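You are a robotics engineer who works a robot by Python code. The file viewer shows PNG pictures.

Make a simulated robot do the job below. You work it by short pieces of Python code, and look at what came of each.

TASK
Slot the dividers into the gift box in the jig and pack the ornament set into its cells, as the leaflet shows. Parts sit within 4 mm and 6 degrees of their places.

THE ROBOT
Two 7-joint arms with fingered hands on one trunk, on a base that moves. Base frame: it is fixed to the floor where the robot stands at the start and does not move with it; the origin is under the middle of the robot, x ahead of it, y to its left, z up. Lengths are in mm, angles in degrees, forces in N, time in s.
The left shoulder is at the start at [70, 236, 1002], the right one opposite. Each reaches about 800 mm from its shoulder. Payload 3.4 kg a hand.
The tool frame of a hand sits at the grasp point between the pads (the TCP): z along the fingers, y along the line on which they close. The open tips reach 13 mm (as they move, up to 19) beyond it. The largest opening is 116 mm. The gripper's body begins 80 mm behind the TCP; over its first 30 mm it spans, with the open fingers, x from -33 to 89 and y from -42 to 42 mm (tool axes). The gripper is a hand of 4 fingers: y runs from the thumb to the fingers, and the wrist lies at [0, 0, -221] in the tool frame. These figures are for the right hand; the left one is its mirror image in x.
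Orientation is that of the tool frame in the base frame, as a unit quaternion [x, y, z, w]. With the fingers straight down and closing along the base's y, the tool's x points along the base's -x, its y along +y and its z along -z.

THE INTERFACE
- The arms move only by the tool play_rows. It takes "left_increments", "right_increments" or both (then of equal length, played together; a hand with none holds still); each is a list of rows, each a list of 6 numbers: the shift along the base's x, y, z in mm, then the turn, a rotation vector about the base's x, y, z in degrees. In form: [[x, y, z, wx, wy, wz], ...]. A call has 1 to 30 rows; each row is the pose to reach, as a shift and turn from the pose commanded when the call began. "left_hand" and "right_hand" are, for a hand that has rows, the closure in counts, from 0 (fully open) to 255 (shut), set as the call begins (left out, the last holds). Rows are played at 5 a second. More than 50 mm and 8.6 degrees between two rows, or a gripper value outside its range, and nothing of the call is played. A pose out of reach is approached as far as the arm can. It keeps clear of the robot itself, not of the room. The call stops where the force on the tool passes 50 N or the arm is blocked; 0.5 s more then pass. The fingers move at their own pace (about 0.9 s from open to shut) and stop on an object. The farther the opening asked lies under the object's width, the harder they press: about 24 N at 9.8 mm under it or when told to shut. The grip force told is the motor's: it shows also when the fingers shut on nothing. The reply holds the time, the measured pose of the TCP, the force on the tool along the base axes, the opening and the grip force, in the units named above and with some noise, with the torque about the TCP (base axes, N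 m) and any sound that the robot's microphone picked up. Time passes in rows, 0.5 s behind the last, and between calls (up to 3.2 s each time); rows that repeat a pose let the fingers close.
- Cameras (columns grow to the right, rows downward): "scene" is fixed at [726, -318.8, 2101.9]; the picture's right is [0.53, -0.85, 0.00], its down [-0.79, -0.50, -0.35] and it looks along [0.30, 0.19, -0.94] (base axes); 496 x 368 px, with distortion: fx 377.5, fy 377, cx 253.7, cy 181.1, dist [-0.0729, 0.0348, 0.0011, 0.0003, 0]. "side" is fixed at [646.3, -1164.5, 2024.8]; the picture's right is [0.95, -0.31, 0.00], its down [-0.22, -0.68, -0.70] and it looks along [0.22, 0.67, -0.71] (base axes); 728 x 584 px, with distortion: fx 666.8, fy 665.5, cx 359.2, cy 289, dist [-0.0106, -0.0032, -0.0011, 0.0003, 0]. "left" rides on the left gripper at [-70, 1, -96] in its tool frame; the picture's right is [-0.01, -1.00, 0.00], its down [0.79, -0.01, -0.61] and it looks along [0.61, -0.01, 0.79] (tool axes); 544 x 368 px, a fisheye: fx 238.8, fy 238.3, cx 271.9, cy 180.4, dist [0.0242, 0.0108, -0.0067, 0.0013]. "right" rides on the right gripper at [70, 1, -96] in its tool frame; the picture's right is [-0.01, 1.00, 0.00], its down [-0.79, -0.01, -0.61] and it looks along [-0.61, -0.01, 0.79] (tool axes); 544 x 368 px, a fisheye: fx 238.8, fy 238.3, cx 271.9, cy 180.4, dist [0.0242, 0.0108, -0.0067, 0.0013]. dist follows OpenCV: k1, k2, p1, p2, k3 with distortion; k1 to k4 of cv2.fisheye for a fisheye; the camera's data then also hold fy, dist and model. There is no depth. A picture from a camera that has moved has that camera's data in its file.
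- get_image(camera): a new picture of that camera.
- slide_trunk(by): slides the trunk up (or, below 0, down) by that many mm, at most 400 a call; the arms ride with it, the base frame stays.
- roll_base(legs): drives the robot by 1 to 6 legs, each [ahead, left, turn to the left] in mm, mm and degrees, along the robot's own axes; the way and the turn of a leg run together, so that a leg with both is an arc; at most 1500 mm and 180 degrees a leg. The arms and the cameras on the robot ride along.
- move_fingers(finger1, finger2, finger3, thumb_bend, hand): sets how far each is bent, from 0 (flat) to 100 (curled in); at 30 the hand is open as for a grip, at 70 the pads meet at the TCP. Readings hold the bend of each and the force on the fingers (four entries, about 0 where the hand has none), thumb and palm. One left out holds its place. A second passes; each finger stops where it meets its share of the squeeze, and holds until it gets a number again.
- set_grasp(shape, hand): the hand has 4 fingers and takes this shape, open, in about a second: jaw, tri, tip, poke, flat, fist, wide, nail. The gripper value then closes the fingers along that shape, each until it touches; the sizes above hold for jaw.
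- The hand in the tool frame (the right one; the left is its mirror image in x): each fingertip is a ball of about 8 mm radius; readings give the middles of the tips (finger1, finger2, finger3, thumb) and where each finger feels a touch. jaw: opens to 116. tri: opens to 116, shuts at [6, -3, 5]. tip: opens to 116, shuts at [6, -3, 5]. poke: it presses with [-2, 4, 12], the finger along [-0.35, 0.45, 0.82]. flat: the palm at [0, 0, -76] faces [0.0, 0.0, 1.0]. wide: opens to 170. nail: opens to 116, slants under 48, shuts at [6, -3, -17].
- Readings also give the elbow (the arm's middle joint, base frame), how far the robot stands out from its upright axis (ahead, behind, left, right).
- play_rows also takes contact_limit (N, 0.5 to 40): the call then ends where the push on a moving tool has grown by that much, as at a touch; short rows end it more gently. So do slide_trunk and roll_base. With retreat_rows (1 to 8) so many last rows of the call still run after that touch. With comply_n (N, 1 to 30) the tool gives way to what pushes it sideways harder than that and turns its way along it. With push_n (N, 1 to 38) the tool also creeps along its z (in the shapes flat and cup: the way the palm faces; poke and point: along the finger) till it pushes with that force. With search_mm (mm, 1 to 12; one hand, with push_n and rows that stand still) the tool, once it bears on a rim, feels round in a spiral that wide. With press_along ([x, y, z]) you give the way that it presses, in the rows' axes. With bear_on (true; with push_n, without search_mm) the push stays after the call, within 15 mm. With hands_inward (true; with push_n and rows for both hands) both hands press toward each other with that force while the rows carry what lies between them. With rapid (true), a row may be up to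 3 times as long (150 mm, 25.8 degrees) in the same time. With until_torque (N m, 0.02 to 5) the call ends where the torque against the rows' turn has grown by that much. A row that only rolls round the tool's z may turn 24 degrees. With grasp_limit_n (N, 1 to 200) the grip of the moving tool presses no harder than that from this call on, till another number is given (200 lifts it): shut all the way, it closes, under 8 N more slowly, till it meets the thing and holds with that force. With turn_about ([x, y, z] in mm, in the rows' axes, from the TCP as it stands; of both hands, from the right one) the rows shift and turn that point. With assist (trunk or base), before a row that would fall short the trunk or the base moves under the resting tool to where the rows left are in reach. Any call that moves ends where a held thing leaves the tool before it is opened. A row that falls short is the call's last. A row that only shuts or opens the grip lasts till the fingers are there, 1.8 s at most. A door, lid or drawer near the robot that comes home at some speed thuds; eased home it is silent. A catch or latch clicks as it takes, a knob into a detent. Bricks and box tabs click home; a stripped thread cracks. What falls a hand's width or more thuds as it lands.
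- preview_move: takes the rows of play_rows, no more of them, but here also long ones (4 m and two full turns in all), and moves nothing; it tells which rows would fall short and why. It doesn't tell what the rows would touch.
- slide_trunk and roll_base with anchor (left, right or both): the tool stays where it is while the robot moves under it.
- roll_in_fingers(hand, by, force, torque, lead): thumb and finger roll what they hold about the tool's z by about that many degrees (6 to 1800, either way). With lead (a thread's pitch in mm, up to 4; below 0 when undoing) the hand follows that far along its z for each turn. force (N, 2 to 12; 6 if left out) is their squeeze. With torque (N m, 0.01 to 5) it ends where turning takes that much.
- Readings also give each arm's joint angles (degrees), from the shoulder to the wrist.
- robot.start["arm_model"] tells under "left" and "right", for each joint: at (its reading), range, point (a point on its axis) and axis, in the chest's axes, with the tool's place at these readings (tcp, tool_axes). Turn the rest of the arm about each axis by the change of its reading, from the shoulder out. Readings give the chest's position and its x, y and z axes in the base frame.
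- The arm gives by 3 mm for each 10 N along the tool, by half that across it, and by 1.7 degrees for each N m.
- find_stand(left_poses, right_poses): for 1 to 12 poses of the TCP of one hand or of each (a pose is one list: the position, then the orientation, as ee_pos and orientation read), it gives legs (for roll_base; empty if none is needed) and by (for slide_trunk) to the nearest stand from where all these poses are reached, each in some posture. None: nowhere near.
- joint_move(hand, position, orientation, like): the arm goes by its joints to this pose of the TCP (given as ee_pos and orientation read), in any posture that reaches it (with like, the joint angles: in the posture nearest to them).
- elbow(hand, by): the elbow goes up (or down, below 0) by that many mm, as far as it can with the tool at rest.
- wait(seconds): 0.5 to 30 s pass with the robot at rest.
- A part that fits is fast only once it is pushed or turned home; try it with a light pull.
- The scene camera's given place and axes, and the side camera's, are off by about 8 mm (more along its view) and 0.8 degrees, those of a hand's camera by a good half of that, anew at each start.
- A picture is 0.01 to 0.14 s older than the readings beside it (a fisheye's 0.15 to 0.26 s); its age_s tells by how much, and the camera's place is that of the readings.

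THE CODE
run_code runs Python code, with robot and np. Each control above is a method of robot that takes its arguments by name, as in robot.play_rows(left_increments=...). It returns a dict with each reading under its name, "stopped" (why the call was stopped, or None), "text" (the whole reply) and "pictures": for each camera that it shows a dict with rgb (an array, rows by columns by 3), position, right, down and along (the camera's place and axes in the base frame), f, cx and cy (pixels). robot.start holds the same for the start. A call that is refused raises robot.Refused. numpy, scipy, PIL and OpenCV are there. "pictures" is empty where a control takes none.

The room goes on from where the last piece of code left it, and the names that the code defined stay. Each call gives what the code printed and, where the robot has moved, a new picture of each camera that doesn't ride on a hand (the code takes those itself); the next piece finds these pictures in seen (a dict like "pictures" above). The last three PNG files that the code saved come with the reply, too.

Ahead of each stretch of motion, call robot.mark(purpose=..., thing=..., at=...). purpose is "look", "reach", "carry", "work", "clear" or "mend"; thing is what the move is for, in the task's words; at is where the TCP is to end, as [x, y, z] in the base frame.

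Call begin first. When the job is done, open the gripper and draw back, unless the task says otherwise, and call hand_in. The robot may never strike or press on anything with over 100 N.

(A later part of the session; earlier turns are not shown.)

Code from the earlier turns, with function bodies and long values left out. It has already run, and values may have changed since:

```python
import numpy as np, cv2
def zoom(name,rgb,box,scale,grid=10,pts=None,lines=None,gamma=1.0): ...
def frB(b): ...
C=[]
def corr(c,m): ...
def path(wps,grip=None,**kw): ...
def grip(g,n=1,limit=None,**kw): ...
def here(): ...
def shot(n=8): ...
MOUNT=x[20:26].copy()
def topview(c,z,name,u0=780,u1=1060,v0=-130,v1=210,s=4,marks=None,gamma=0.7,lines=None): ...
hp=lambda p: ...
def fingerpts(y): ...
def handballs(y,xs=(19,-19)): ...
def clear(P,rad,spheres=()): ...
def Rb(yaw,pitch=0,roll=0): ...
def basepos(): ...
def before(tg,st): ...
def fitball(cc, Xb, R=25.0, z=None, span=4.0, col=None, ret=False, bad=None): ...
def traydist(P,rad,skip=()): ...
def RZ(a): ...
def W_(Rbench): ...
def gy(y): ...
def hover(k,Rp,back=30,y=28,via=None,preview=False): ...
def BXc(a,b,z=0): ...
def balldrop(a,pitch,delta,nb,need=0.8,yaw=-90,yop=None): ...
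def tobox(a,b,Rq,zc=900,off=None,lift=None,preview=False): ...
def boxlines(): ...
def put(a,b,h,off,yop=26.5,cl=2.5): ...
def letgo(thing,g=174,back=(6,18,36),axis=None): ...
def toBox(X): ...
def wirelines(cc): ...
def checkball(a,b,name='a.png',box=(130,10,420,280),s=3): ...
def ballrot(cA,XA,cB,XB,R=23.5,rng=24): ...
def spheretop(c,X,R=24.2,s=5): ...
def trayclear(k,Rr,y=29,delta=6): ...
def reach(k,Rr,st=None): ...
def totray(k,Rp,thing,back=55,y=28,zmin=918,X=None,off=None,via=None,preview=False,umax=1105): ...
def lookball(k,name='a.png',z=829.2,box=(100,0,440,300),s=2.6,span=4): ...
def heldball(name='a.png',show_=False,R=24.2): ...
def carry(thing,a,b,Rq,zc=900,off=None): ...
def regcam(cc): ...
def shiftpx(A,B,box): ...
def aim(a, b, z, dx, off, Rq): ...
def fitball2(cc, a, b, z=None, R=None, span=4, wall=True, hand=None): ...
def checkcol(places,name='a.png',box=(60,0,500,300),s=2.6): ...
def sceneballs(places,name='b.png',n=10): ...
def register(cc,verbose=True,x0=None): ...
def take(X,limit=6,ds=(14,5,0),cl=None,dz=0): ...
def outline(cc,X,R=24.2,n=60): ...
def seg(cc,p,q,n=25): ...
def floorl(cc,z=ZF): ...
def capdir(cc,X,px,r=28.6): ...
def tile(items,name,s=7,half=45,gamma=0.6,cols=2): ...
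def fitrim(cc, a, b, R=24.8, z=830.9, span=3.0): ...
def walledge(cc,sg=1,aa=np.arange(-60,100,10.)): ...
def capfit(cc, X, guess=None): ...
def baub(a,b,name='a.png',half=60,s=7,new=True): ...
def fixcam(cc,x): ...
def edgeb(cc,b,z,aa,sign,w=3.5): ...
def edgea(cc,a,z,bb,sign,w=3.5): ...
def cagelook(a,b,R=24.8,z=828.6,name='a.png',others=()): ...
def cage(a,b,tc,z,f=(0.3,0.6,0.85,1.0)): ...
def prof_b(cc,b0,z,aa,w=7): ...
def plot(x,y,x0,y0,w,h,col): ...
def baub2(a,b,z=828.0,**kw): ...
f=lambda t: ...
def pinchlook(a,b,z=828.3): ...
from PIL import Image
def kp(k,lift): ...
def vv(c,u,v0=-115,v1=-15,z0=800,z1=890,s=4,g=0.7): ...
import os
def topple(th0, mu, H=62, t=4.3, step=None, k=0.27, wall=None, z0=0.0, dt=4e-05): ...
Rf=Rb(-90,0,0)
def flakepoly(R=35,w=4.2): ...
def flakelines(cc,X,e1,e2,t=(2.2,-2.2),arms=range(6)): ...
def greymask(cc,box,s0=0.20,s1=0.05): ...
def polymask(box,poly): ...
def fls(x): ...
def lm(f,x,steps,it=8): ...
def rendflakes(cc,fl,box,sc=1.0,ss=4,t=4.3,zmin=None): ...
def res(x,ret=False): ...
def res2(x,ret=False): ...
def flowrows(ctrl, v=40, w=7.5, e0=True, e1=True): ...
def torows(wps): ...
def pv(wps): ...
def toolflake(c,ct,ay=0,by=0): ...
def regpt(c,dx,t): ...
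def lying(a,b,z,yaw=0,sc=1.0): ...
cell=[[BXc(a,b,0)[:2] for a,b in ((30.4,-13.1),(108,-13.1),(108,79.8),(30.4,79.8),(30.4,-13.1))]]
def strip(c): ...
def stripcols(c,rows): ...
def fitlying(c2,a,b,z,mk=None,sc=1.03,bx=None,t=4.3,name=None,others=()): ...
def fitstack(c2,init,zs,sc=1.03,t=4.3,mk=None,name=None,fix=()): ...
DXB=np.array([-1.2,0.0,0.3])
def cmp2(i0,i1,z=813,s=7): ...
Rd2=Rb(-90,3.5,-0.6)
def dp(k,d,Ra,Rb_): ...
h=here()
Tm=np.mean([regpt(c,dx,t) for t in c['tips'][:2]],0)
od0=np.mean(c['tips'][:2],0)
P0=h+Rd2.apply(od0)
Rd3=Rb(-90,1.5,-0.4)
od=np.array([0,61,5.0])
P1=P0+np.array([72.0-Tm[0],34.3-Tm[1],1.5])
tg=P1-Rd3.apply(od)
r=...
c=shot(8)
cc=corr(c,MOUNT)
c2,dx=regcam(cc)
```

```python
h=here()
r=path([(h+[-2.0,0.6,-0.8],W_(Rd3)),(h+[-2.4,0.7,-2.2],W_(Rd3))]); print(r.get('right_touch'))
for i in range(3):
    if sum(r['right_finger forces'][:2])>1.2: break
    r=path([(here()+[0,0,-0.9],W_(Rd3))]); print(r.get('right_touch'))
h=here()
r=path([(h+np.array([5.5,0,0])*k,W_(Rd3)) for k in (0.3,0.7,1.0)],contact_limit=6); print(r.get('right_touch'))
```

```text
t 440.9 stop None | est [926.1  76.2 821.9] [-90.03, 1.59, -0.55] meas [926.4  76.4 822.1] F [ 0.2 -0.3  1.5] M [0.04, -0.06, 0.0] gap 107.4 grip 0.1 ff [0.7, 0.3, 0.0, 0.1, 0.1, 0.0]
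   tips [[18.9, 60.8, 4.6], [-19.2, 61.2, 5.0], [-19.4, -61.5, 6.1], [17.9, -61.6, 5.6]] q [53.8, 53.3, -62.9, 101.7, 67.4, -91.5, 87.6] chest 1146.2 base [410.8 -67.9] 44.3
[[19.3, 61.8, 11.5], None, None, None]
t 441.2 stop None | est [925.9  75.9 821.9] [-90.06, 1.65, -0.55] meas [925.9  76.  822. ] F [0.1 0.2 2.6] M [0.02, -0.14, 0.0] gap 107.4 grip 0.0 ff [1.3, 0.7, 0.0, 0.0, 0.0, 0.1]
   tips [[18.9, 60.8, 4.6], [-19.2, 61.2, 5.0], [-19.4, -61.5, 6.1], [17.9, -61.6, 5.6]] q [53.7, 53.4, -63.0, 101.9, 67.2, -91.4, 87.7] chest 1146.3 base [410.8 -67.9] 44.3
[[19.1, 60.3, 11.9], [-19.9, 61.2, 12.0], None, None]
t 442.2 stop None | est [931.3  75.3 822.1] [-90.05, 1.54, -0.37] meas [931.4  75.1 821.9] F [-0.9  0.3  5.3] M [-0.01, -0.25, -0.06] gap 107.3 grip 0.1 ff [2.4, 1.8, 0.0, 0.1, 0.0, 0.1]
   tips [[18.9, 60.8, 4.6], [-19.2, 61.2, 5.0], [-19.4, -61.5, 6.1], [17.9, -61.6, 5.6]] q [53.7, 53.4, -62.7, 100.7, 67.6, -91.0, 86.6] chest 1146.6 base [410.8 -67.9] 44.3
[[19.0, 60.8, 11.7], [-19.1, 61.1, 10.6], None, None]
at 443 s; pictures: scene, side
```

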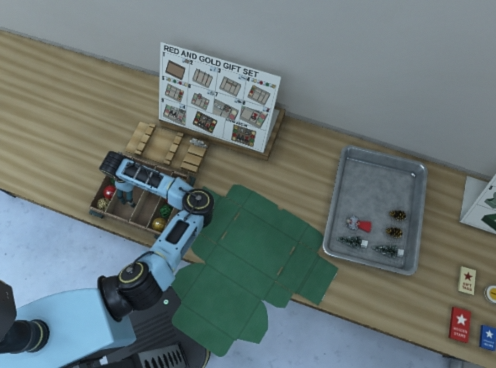

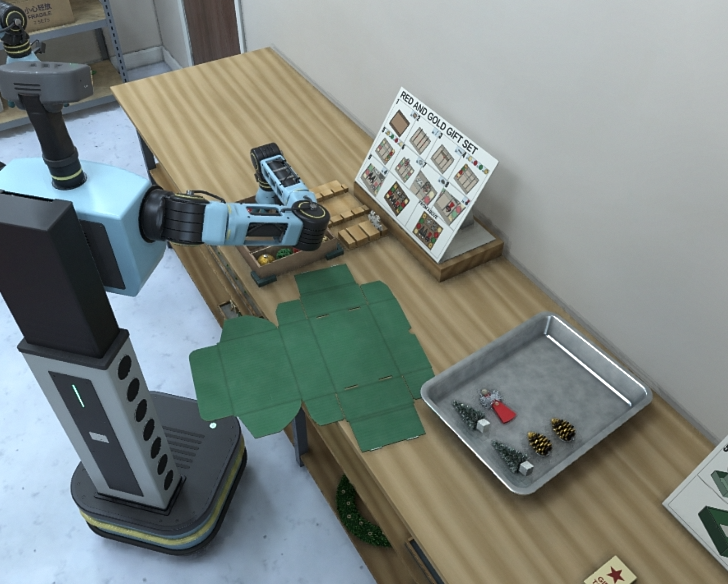

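```python
c=shot(8); cc=corr(c,MOUNT); c2,dx=regcam(cc); print('tips',[regpt(c,dx,t) for t in c['tips']]); cmp2(-2,-1)
```

```text
shot 136
   register: da,db,dyaw,dz [-0.38, 0.78, -0.14, 2.78] {'a-108': (23, -0.4), 'a29': (33, 1.1), 'a108': (19, -0.2), 'b-14': (20, 0.3), 'b81': (43, -0.2)}
tips [array([ 75.9,  53.1, 816.2]), array([ 76.3,  15. , 816.1]), array([-46.3,  14.6, 811.7]), array([-46.4,  51.9, 811.9])]
   register: da,db,dyaw,dz [-2.21, 0.85, -0.16, 0.93] {'a-108': (25, -0.3), 'a29': (33, 0.7), 'a108': (16, -0.8), 'b-14': (25, 0.1), 'b81': (48, -0.0)}
   register: da,db,dyaw,dz [-0.38, 0.78, -0.14, 2.78] {'a-108': (23, -0.4), 'a29': (33, 1.1), 'a108': (19, -0.2), 'b-14': (20, 0.3), 'b81': (43, -0.2)}
at 443 s; pictures: a.png
```

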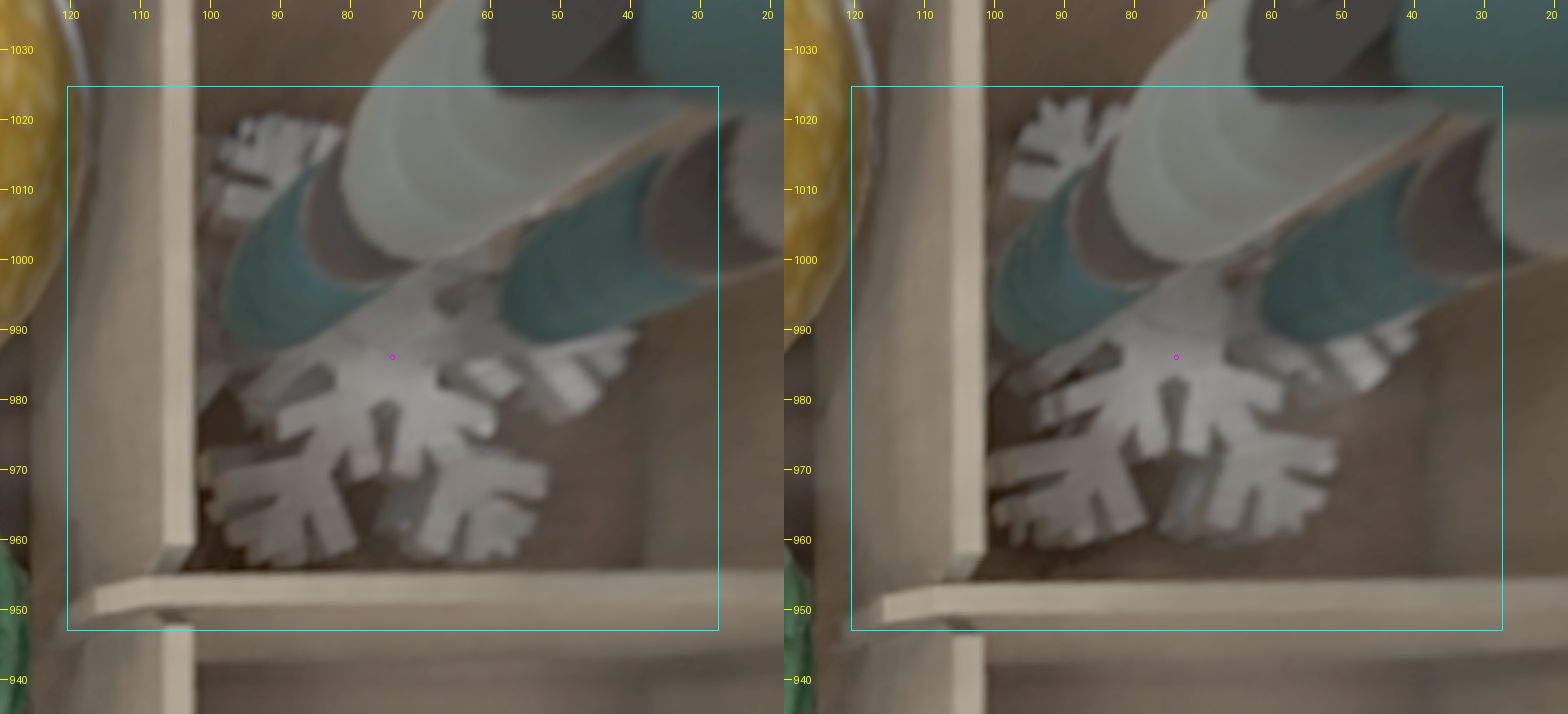

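```python
h=here()
r=path([(h+np.array([-9.8,-0.6,0.1])*k,W_(Rd3)) for k in (0.2,0.55,0.85,1.0)],contact_limit=6); print(r.get('right_touch'))
```

```text
t 444.1 stop None | est [922.3  75.4 821.4] [-90.04, 1.33, -0.3] meas [922.5  75.7 821.2] F [ 0.7 -0.2  2.7] M [0.01, -0.19, 0.04] gap 106.9 grip 0.1 ff [1.4, 0.9, 0.0, 0.1, 0.0, 0.0]
   tips [[18.2, 62.2, 3.4], [-19.2, 62.1, 4.2], [-19.4, -61.5, 6.1], [17.9, -61.6, 5.6]] q [53.3, 53.6, -62.7, 102.5, 67.5, -91.2, 88.0] chest 1146.7 base [410.8 -67.8] 44.3
[[18.9, 61.3, 10.6], [-19.1, 62.4, 12.0], None, None]
at 444 s; pictures: scene, side
```

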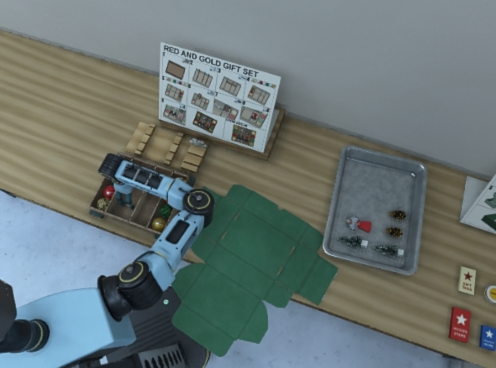

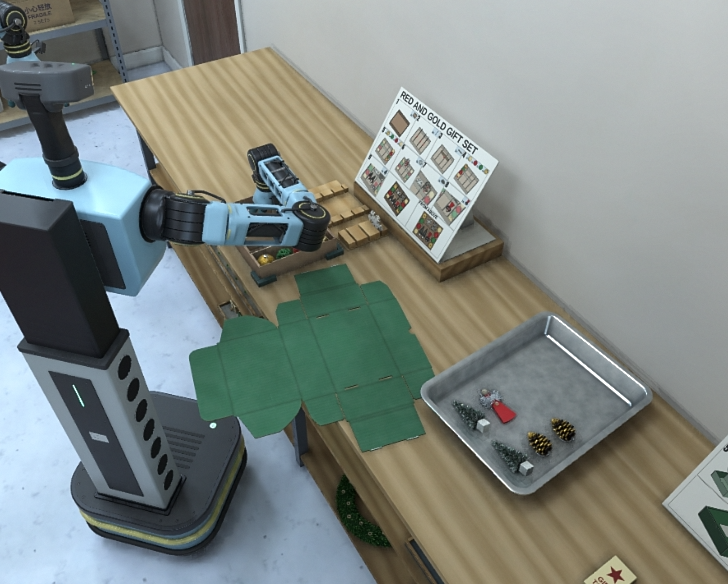

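```python
c=shot(8); cc=corr(c,MOUNT); c2,dx=regcam(cc); print('tips',[regpt(c,dx,t) for t in c['tips']]); cmp2(-2,-1)
```

```text
shot 137
   register: da,db,dyaw,dz [-1.66, 0.87, -0.09, 1.99] {'a-108': (25, -0.3), 'a29': (29, 0.4), 'a108': (20, -0.3), 'b-14': (25, 0.1), 'b81': (45, -0.0)}
tips [array([ 69.5,  52.3, 817.3]), array([ 69.5,  14.9, 816.7]), array([-54. ,  14.6, 812. ]), array([-54.2,  51.9, 812.3])]
   register: da,db,dyaw,dz [-0.38, 0.78, -0.14, 2.78] {'a-108': (23, -0.4), 'a29': (33, 1.1), 'a108': (19, -0.2), 'b-14': (20, 0.3), 'b81': (43, -0.2)}
   register: da,db,dyaw,dz [-1.66, 0.87, -0.09, 1.99] {'a-108': (25, -0.3), 'a29': (29, 0.4), 'a108': (20, -0.3), 'b-14': (25, 0.1), 'b81': (45, -0.0)}
at 444 s; pictures: a.png
```

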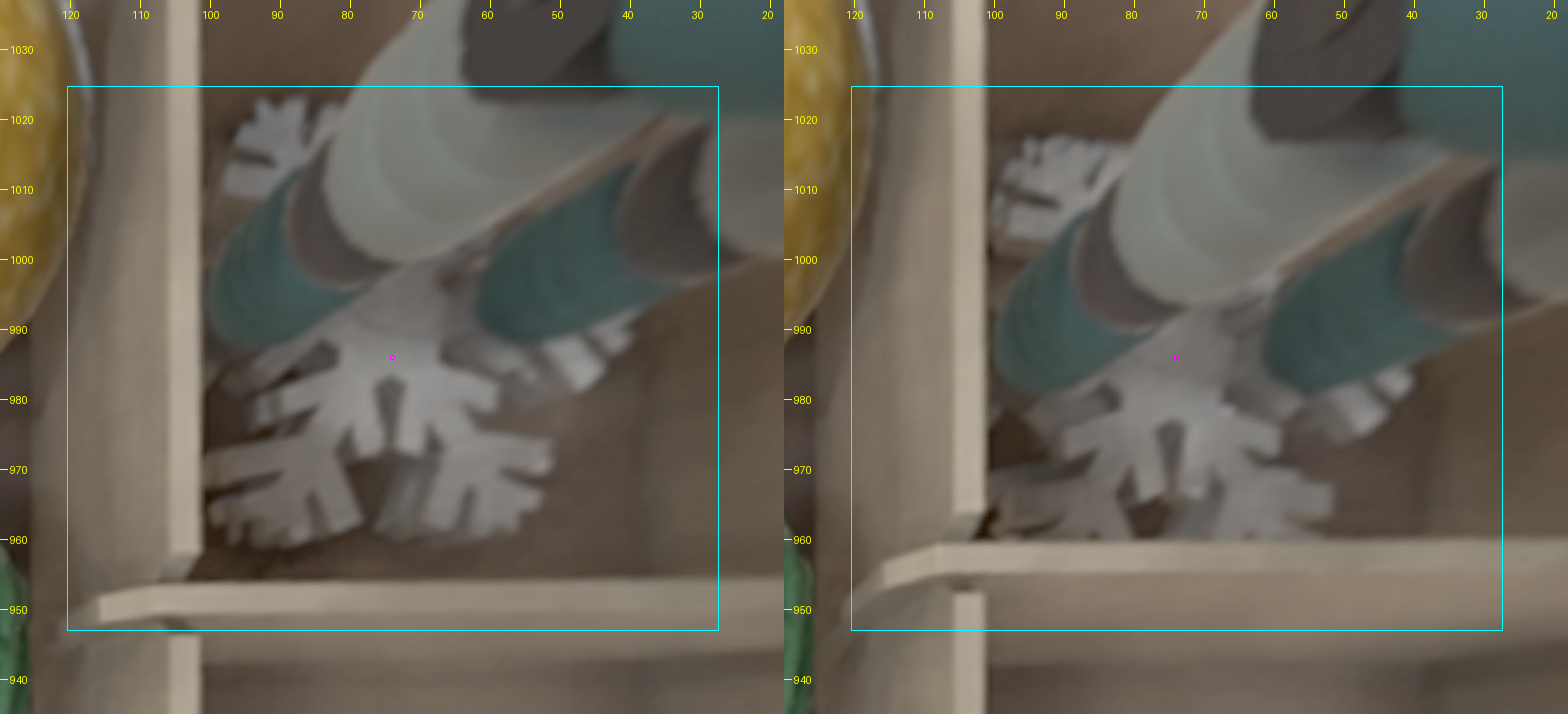

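```python
h=here()
r=path([(h+np.array([-1.9,-0.3,0])*k,W_(Rd3)) for k in (0.6,1.0)],quiet=True)
h=here(); end=BXc(80,2,900)
robot.mark(purpose='clear',thing='snowflake',at=frB(end).tolist())
wp=flowrows([(h+[0,0,45],None),(h+[8,-2,76],W_(Rf)),(end,W_(Rf))],v=30)
HB=handballs(61); print([round(float(clear(toBox(p+Rf.apply(HB[:,:3])-DXB),HB[:,3])),1) for p,_ in wp], [np.round(p-h).tolist() for p,_ in wp])
r=path(wp[:3],quiet=True); r=path(wp[3:],grip=gy(17))
```

```text
[11.2, 18.5, 26.8, 29.1, 28.9, 32.8, 33.2] [[0.0, -0.0, 10.0], [1.0, -0.0, 31.0], [4.0, -1.0, 59.0], [25.0, -10.0, 73.0], [51.0, -21.0, 77.0], [69.0, -29.0, 79.0], [77.0, -32.0, 79.0]]
t 447.5 stop None | est [997.2  43.3 899.7] [-90.03, -0.12, -0.07] meas [997.5  43.6 899.5] F [0.8 0.4 0.2] M [-0.02, 0.0, 0.01] gap 22.0 grip 0.2 ff [0.0, 0.1, 0.1, 0.0, 0.0, 0.0]
   tips [[19.2, 21.4, 5.0], [-18.9, 21.4, 5.3], [-19.0, -20.8, 4.8], [19.4, -18.3, 4.6]] q [62.3, 58.2, -57.6, 93.1, 76.3, -98.9, 74.2] chest 1145.6 base [410.8 -67.9] 44.3
at 448 s; pictures: scene, side
```

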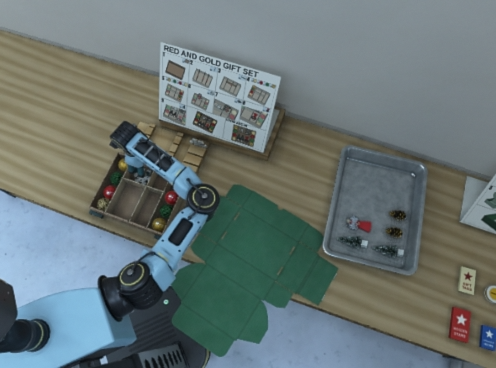

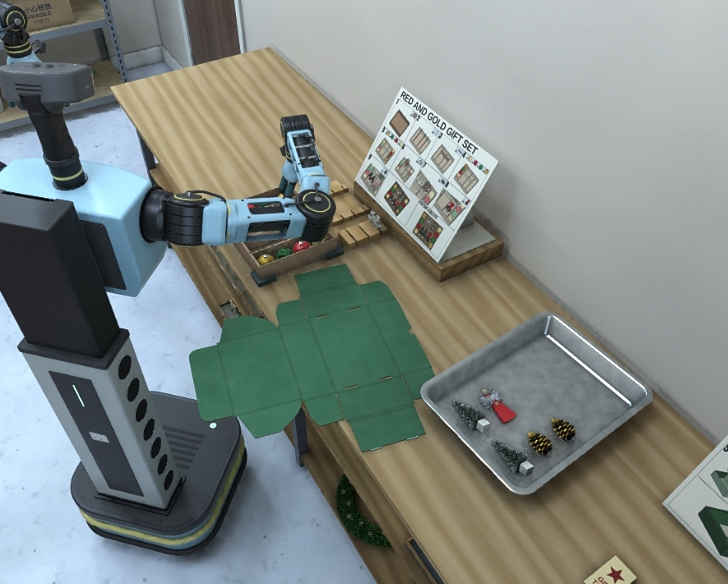

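```python
c=shot(8); cc=corr(c,MOUNT); c2,dx=regcam(cc)
P2=fitstack(c2,[(70.5,34.5,0),(67.2,34.2,1)],[807.0,811.3],name='b.png')
topview(c2,813.4,'a.png',u0=935,u1=1037,v0=18,v1=130,s=9,lines=cell,marks=[(*BXc(69.3,33.4)[:2],)])
```

```text
shot 138
   register: da,db,dyaw,dz [-1.51, -0.41, -0.22, -0.33] {'a-108': (36, -0.1), 'a29': (22, 1.2), 'a108': (53, -0.0), 'b-81': (15, 0.4), 'b-14': (35, -0.2), 'b81': (42, -0.0)}
   flakes [[71.0, 33.3, 0.3], [65.6, 32.3, 1.7]] rms 12.49
at 448 s; pictures: b.png, a.png
```

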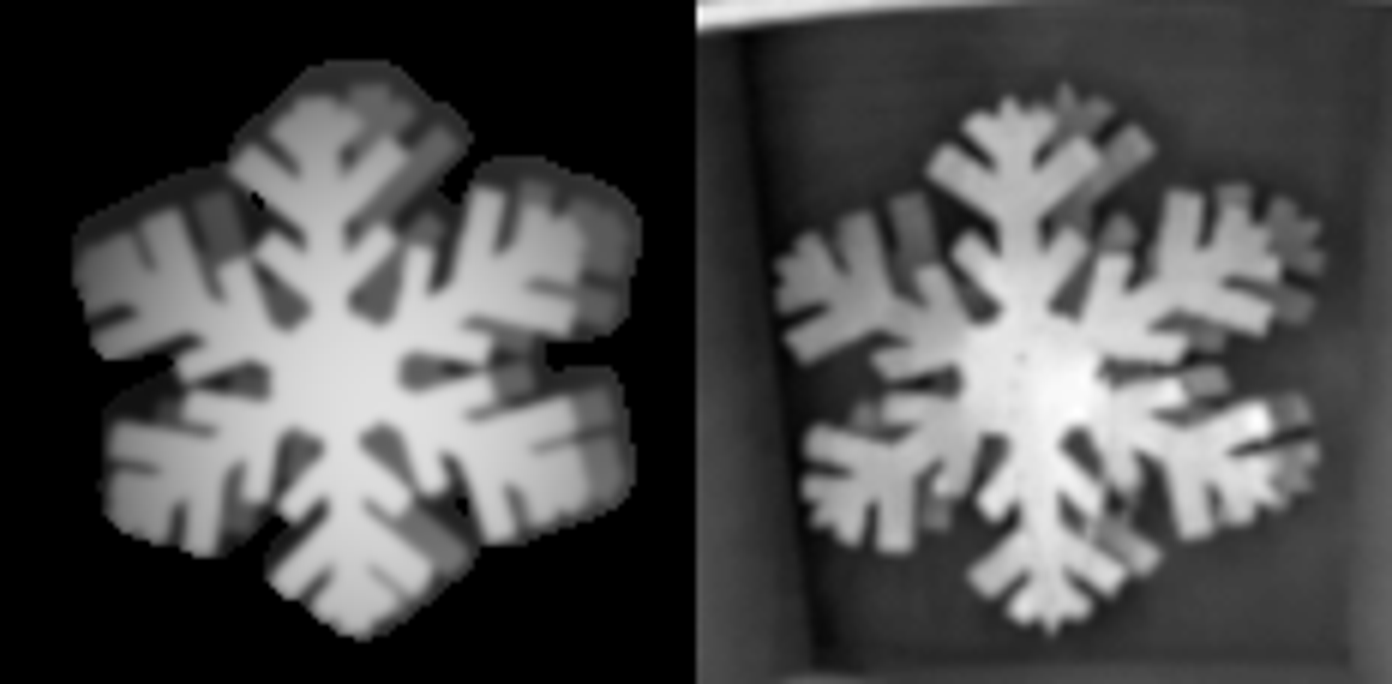

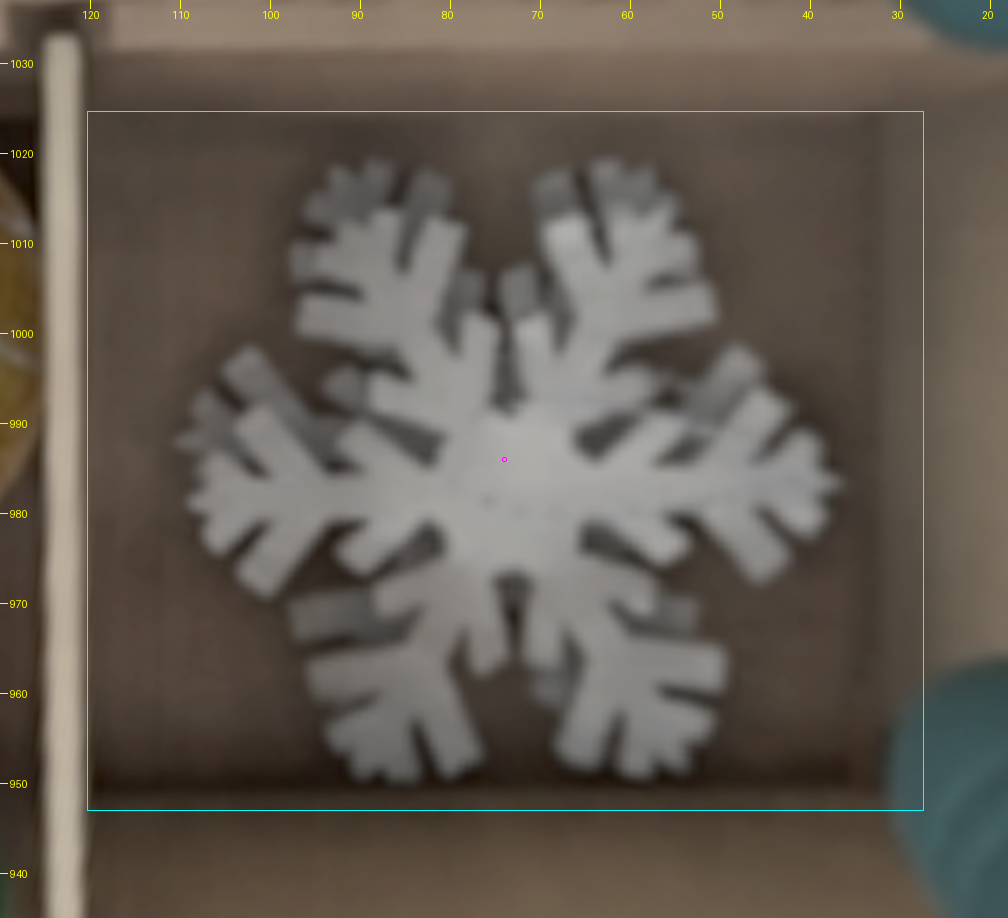

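```python
od=np.array([0,61,5.0]); Rd3=Rb(-90,0.5,-0.3); DXB=np.array([-1.5,0.6,1.2])
tg=BXc(63.3,32.5,821.0)+DXB-Rd3.apply(od); h=here()
wp=flowrows([(tg+[2,-2,76],W_(Rd3)),(tg+[-1,0,50],W_(Rd3)),(tg+[-1.5,0,0],W_(Rd3))],v=26)
HB=handballs(61); print([round(float(clear(toBox(p+Rf.apply(HB[:,:3])-DXB),HB[:,3])),1) for p,_ in wp], [np.round(p-tg).tolist() for p,_ in wp])
robot.mark(purpose='mend',thing='snowflake',at=frB(tg+[4,0,-3]).tolist())
r=path(wp+[(tg+[0.5,0,-0.5],W_(Rd3))],grip=gy(61))
```

```text
[32.4, 30.3, 32.0, 34.8, 22.9, 18.4, 13.6, 6.2] [[71.0, -28.0, 73.0], [54.0, -21.0, 74.0], [31.0, -13.0, 73.0], [8.0, -4.0, 69.0], [-0.0, -0.0, 49.0], [-1.0, -0.0, 25.0], [-1.0, -0.0, 7.0], [-2.0, 0.0, 0.0]]
t 449.8 stop None | est [916.1  73.3 826.4] [-90.03, 0.24, -0.22] meas [915.3  73.2 826.5] F [-0.1  0.9  0.4] M [-0.03, 0.01, -0.01] gap 107.3 grip 0.1 ff [0.1, 0.0, 0.0, 0.0, 0.0, 0.0]
   tips [[18.9, 61.4, 5.2], [-18.8, 61.3, 4.7], [-18.9, -61.3, 4.8], [18.0, -61.1, 5.2]] q [53.7, 54.3, -62.7, 103.7, 69.3, -91.5, 88.5] chest 1147.0 base [410.8 -67.9] 44.3
at 450 s; pictures: scene, side
```

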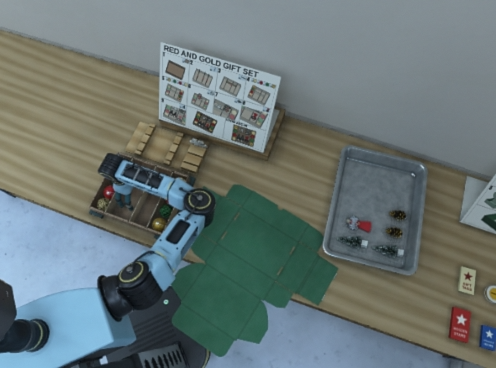

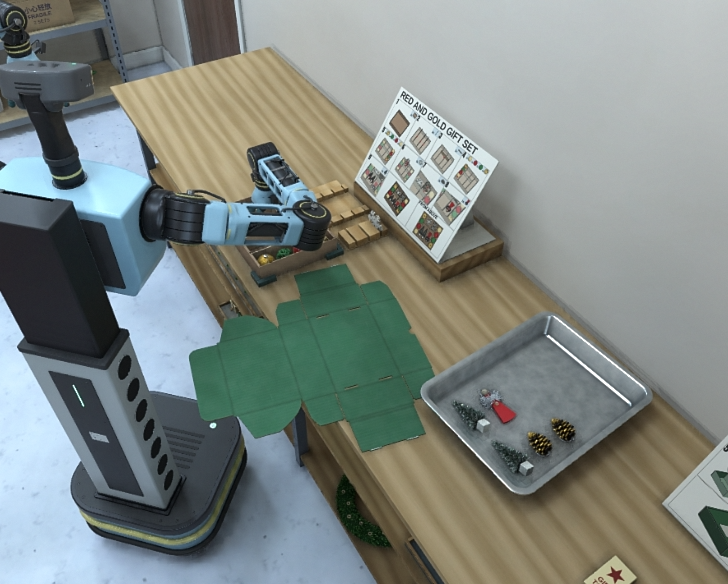

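```python
c=shot(8); cc=corr(c,MOUNT); c2,dx=regcam(cc); print('tips',[regpt(c,dx,t) for t in c['tips']]); cmp2(137,-1)
```

```text
shot 139
   register: da,db,dyaw,dz [-0.72, 0.8, -0.17, 0.83] {'a-108': (20, -0.3), 'a29': (32, 0.6), 'a108': (22, -0.4), 'b-14': (28, 0.0), 'b81': (49, 0.0)}
tips [array([ 61.5,  51.1, 820.5]), array([ 61.5,  13.4, 821.2]), array([-61.1,  13. , 820.6]), array([-61. ,  49.9, 820. ])]
   register: da,db,dyaw,dz [-1.66, 0.87, -0.09, 1.99] {'a-108': (25, -0.3), 'a29': (29, 0.4), 'a108': (20, -0.3), 'b-14': (25, 0.1), 'b81': (45, -0.0)}
   register: da,db,dyaw,dz [-0.72, 0.8, -0.17, 0.83] {'a-108': (20, -0.3), 'a29': (32, 0.6), 'a108': (22, -0.4), 'b-14': (28, 0.0), 'b81': (49, 0.0)}
at 450 s; pictures: a.png
```

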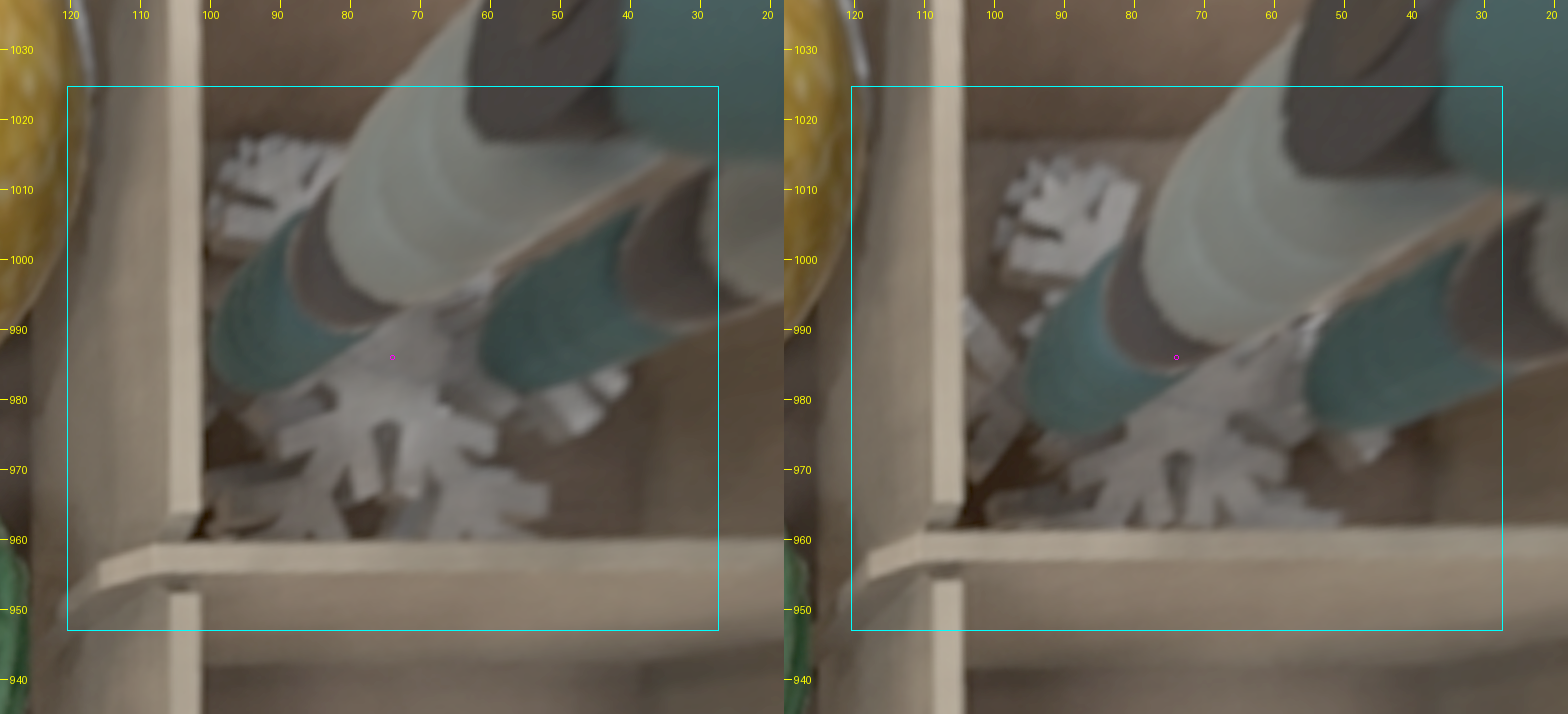

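```python
h=here()
r=path([(h+[2.0,0.2,-1.3],W_(Rd3)),(h+[3.3,0.3,-2.3],W_(Rd3))])
for i in range(5):
    if max(r['right_finger forces'][:2])>0.25: break
    r=path([(here()+[0.4,0,-0.55],W_(Rd3))])
print(r.get('right_touch'))
```

```text
t 450.5 stop None | est [919.5  73.7 824.5] [-90.03, 0.26, -0.26] meas [919.1  73.7 824.8] F [ 0.1 -0.   0.1] M [0.02, 0.01, -0.03] gap 107.3 grip 0.1 ff [0.0, 0.0, 0.1, 0.0, 0.0, 0.0]
   tips [[18.9, 61.4, 5.2], [-18.8, 61.3, 4.7], [-18.9, -61.3, 4.8], [18.0, -61.1, 5.2]] q [53.6, 54.2, -62.7, 102.9, 69.2, -91.2, 87.9] chest 1147.0 base [410.8 -67.9] 44.3
t 450.9 stop None | est [920.8  73.5 823.7] [-90.03, 0.28, -0.23] meas [920.9  73.4 823.7] F [-0.3  0.1  1.1] M [0.0, 0.01, -0.02] gap 107.3 grip 0.1 ff [0.0, 0.0, 0.0, 0.0, 0.0, 0.1]
   tips [[18.9, 61.4, 5.2], [-18.8, 61.3, 4.7], [-18.9, -61.3, 4.8], [18.0, -61.1, 5.2]] q [53.6, 54.2, -62.8, 102.7, 69.1, -91.1, 87.7] chest 1147.0 base [410.8 -67.9] 44.3
t 451.3 stop None | est [921.3  73.4 823. ] [-90.04, 0.66, -0.4] meas [921.5  73.3 822.9] F [-0.7 -0.   1. ] M [-0.02, 0.0, -0.03] gap 107.3 grip 0.1 ff [0.0, 0.0, 0.0, 0.1, 0.0, 0.0]
   tips [[18.9, 61.4, 5.2], [-18.8, 61.3, 4.7], [-18.9, -61.3, 4.8], [18.0, -61.1, 5.2]] q [53.7, 54.1, -63.0, 102.7, 68.5, -91.3, 87.9] chest 1147.0 base [410.8 -67.9] 44.3
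t 451.6 stop None | est [921.5  73.3 822.7] [-90.03, 0.73, -0.42] meas [921.5  73.2 822.8] F [1.7 1.1 0.2] M [-0.02, -0.01, -0.05] gap 107.3 grip 0.1 ff [0.1, 0.1, 0.0, 0.0, 0.0, 0.0]
   tips [[18.9, 61.4, 5.2], [-18.8, 61.3, 4.7], [-18.9, -61.3, 4.8], [18.0, -61.1, 5.2]] q [53.7, 54.0, -63.0, 102.7, 68.4, -91.3, 88.0] chest 1147.0 base [410.8 -67.9] 44.3
t 452.1 stop None | est [923.   72.6 821.9] [-90.04, 0.77, -0.45] meas [923.5  72.3 821.8] F [-1.2  0.5  0.6] M [-0.01, -0.01, -0.01] gap 107.3 grip 0.1 ff [0.3, 0.1, 0.1, 0.0, 0.1, 0.0]
   tips [[18.9, 61.4, 5.2], [-18.8, 61.3, 4.7], [-18.9, -61.3, 4.8], [18.0, -61.1, 5.2]] q [53.6, 54.1, -63.0, 102.6, 68.4, -91.2, 87.8] chest 1147.0 base [410.8 -67.9] 44.3
[[19.1, 61.1, 11.7], None, None, None]
at 452 s; pictures: scene, side
```

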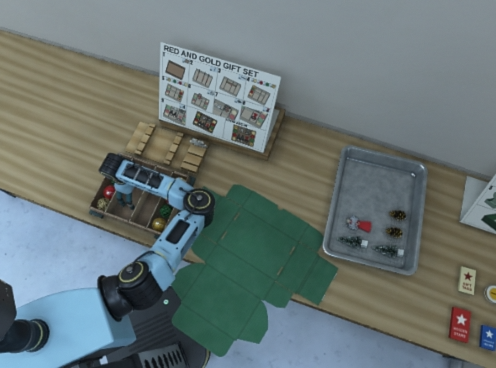

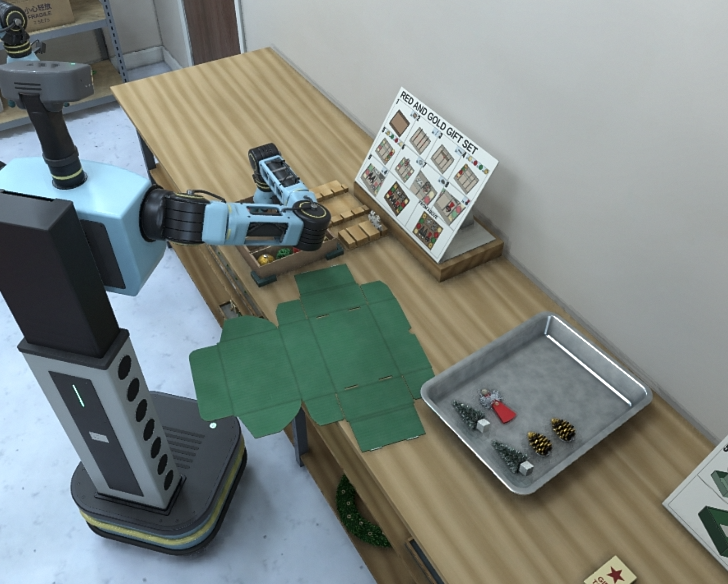

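```python
c=shot(8); h=here()
r=path([(h+np.array([2.4,0.5,-0.2])*k,W_(Rd3)) for k in (0.5,1.0)]); print(r.get('right_touch'))
```

```text
shot 140
t 452.7 stop None | est [925.   73.9 822.5] [-90.08, 0.32, -0.25] meas [925.1  74.1 822.8] F [-0.2 -0.6  1.8] M [0.02, -0.11, 0.02] gap 107.3 grip 0.1 ff [0.9, 0.7, 0.0, 0.0, 0.0, 0.0]
   tips [[18.9, 61.4, 5.2], [-18.8, 61.3, 4.7], [-18.9, -61.3, 4.8], [18.0, -61.1, 5.2]] q [53.7, 53.8, -62.8, 101.5, 69.0, -91.0, 87.0] chest 1147.0 base [410.8 -67.9] 44.3
[[18.6, 61.0, 12.4], [-19.5, 61.0, 12.0], None, None]
at 453 s; pictures: scene, side
```

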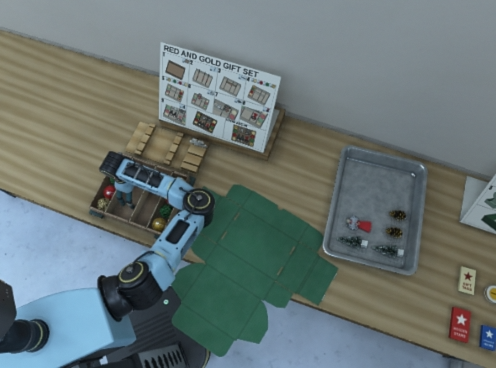

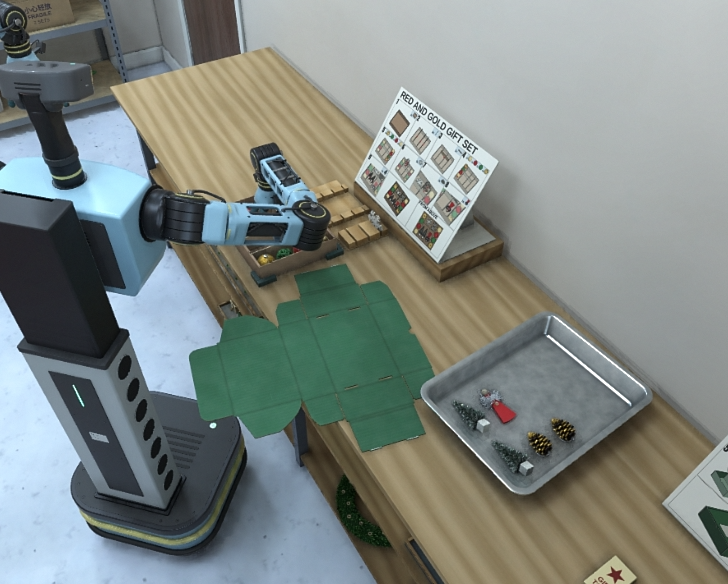

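```python
c=shot(8); cc=corr(c,MOUNT); c2,dx=regcam(cc); print('tips',[regpt(c,dx,t) for t in c['tips']]); cmp2(139,-1)
```

```text
shot 141
   register: da,db,dyaw,dz [0.57, 1.29, -0.23, 1.3] {'a-108': (25, -0.4), 'a29': (29, 0.9), 'a108': (19, -0.2), 'b-14': (26, 0.3), 'b81': (48, -0.1)}
tips [array([ 69.1,  51.2, 816.2]), array([ 69.1,  13.5, 816.9]), array([-53.5,  13.1, 816.1]), array([-53.4,  50. , 815.6])]
   register: da,db,dyaw,dz [-0.72, 0.8, -0.17, 0.83] {'a-108': (20, -0.3), 'a29': (32, 0.6), 'a108': (22, -0.4), 'b-14': (28, 0.0), 'b81': (49, 0.0)}
   register: da,db,dyaw,dz [0.57, 1.29, -0.23, 1.3] {'a-108': (25, -0.4), 'a29': (29, 0.9), 'a108': (19, -0.2), 'b-14': (26, 0.3), 'b81': (48, -0.1)}
at 453 s; pictures: a.png
```

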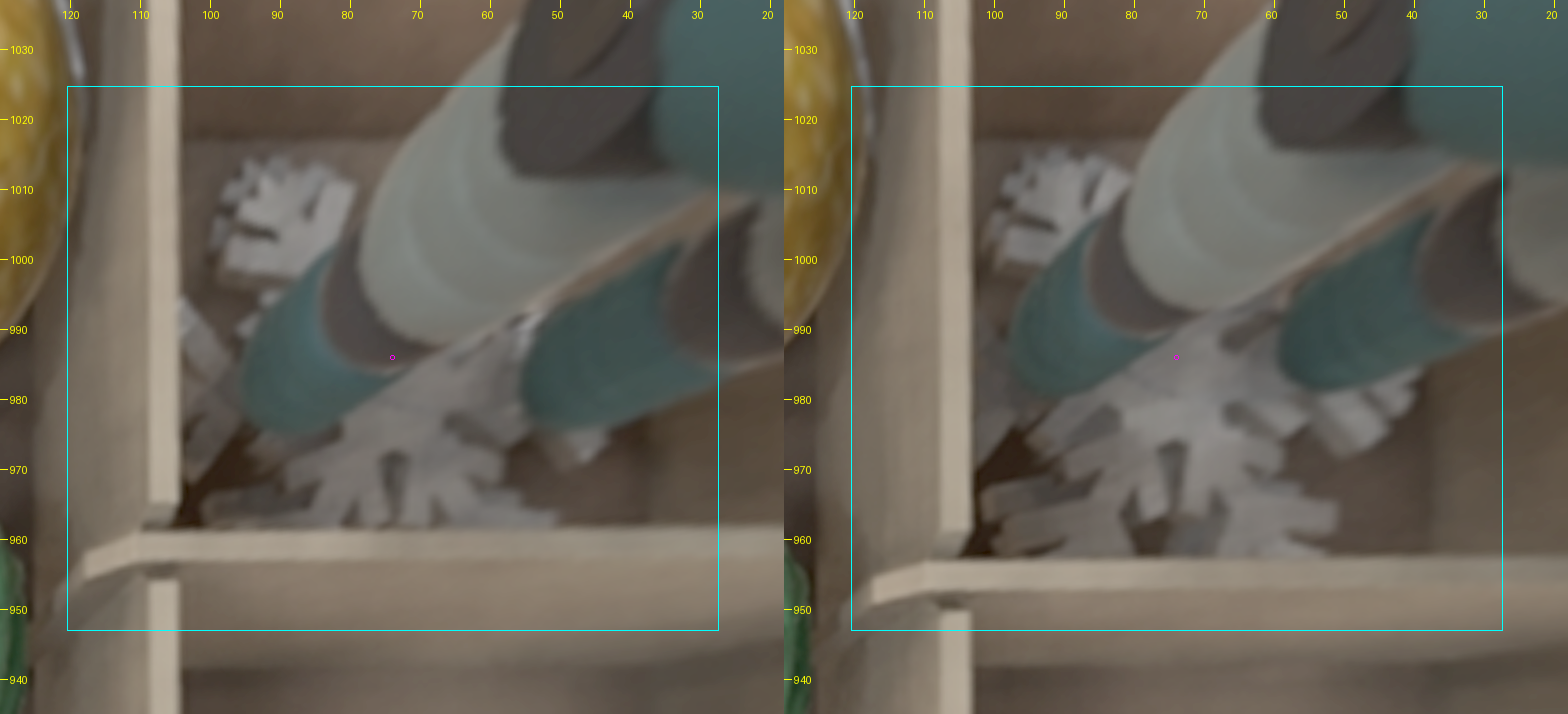

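```python
h=here(); tg=np.array([1164.3,-79.0,866.2])
robot.mark(purpose='reach',thing='snowflake',at=frB(tg).tolist())
wp=flowrows([(h+[0,0,50],None),(h+[0,0,80],W_(Rf)),(tg+[-20,12,40],W_(Rf)),(tg+[0,0,30],W_(Rf)),(tg,W_(Rf))],v=40)
print([np.round(p).tolist() for p,_ in wp]); pv(wp)
r=path(wp[:3],quiet=True); r=path(wp[3:],grip=gy(17))
if np.linalg.norm(r['right_force'])<3 and max(r['right_finger forces'])<0.6 and abs(r['right_fingertips'][0][1]-17)<3:
    r=grip(255,2,limit=8); print(r.get('right_touch'))
```

```text
[[925.0, 74.0, 835.0], [925.0, 74.0, 863.0], [934.0, 68.0, 895.0], [965.0, 48.0, 901.0], [997.0, 28.0, 903.0], [1029.0, 7.0, 904.0], [1060.0, -13.0, 905.0], [1092.0, -33.0, 905.0], [1124.0, -54.0, 904.0], [1155.0, -74.0, 901.0], [1164.0, -79.0, 877.0], [1164.0, -79.0, 866.0]]
12 every row is in reach
t 456.6 stop None | est [1165.   -78.1  865.1] [-89.98, -0.1, 0.17] meas [1165.3  -77.6  864.7] F [ 0.2 -0.5 -0.3] M [-0.02, 0.01, -0.04] gap 17.3 grip 0.0 ff [0.1, 0.0, 0.0, 0.0, 0.1, 0.0]
   tips [[19.6, 16.5, 5.6], [-19.0, 17.0, 4.7], [-19.2, -17.2, 4.7], [18.9, -17.7, 5.1]] q [66.9, 54.8, -56.4, 47.0, 70.9, -91.1, 32.5] chest 1145.8 base [410.8 -67.9] 44.3
t 458.3 stop None | est [1164.5  -78.   865.9] [-89.94, -0.08, 0.16] meas [1164.5  -77.8  865.9] F [ 0.7 -0.3 -0.5] M [0.01, -0.02, -0.02] gap 0.1 grip 8.3 ff [8.1, 7.4, 7.4, 0.0, 8.1, 0.0]
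   tips [[19.2, 8.5, 4.6], [-19.4, 7.6, 3.8], [-19.3, -8.1, 4.6], [19.4, -6.7, 4.3]] q [66.9, 54.9, -56.3, 47.2, 70.9, -91.2, 32.6] chest 1145.8 base [410.8 -67.9] 44.3
[[18.7, 2.7, 5.0], [-17.2, 2.9, 4.0], [-19.0, -2.5, 6.1], [18.0, -0.5, 4.4]]
at 458 s; pictures: scene, side
```

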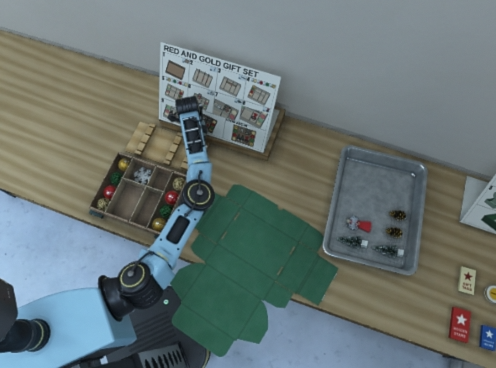

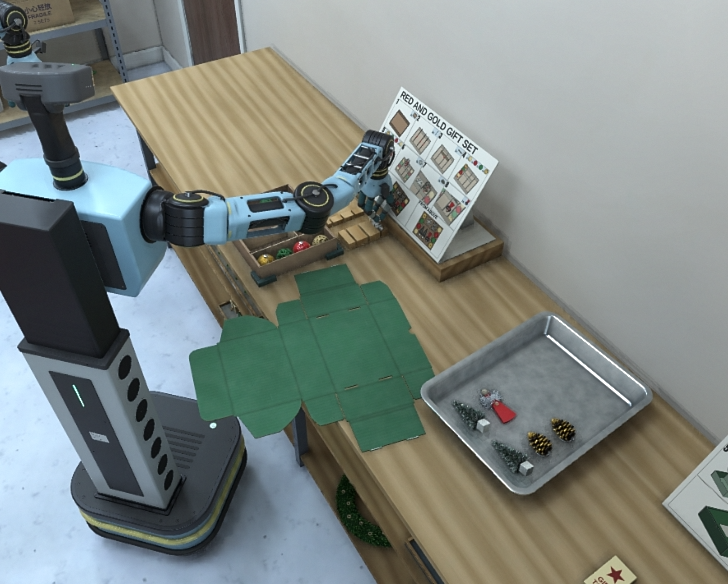

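```python
c=shot(8); cc=corr(c,MOUNT)
zoom('_t.png',C[126]['rgb'],(240,80,300,220),8,grid=10,gamma=0.8); A=np.array(Image.open('_t.png'))
zoom('_t.png',c['rgb'],(240,80,380,220),8,grid=10,gamma=0.8); B=np.array(Image.open('_t.png')); os.remove('_t.png')
Image.fromarray(np.hstack([A,B])).save('a.png')
```

```text
shot 142
at 458 s; pictures: a.png
```

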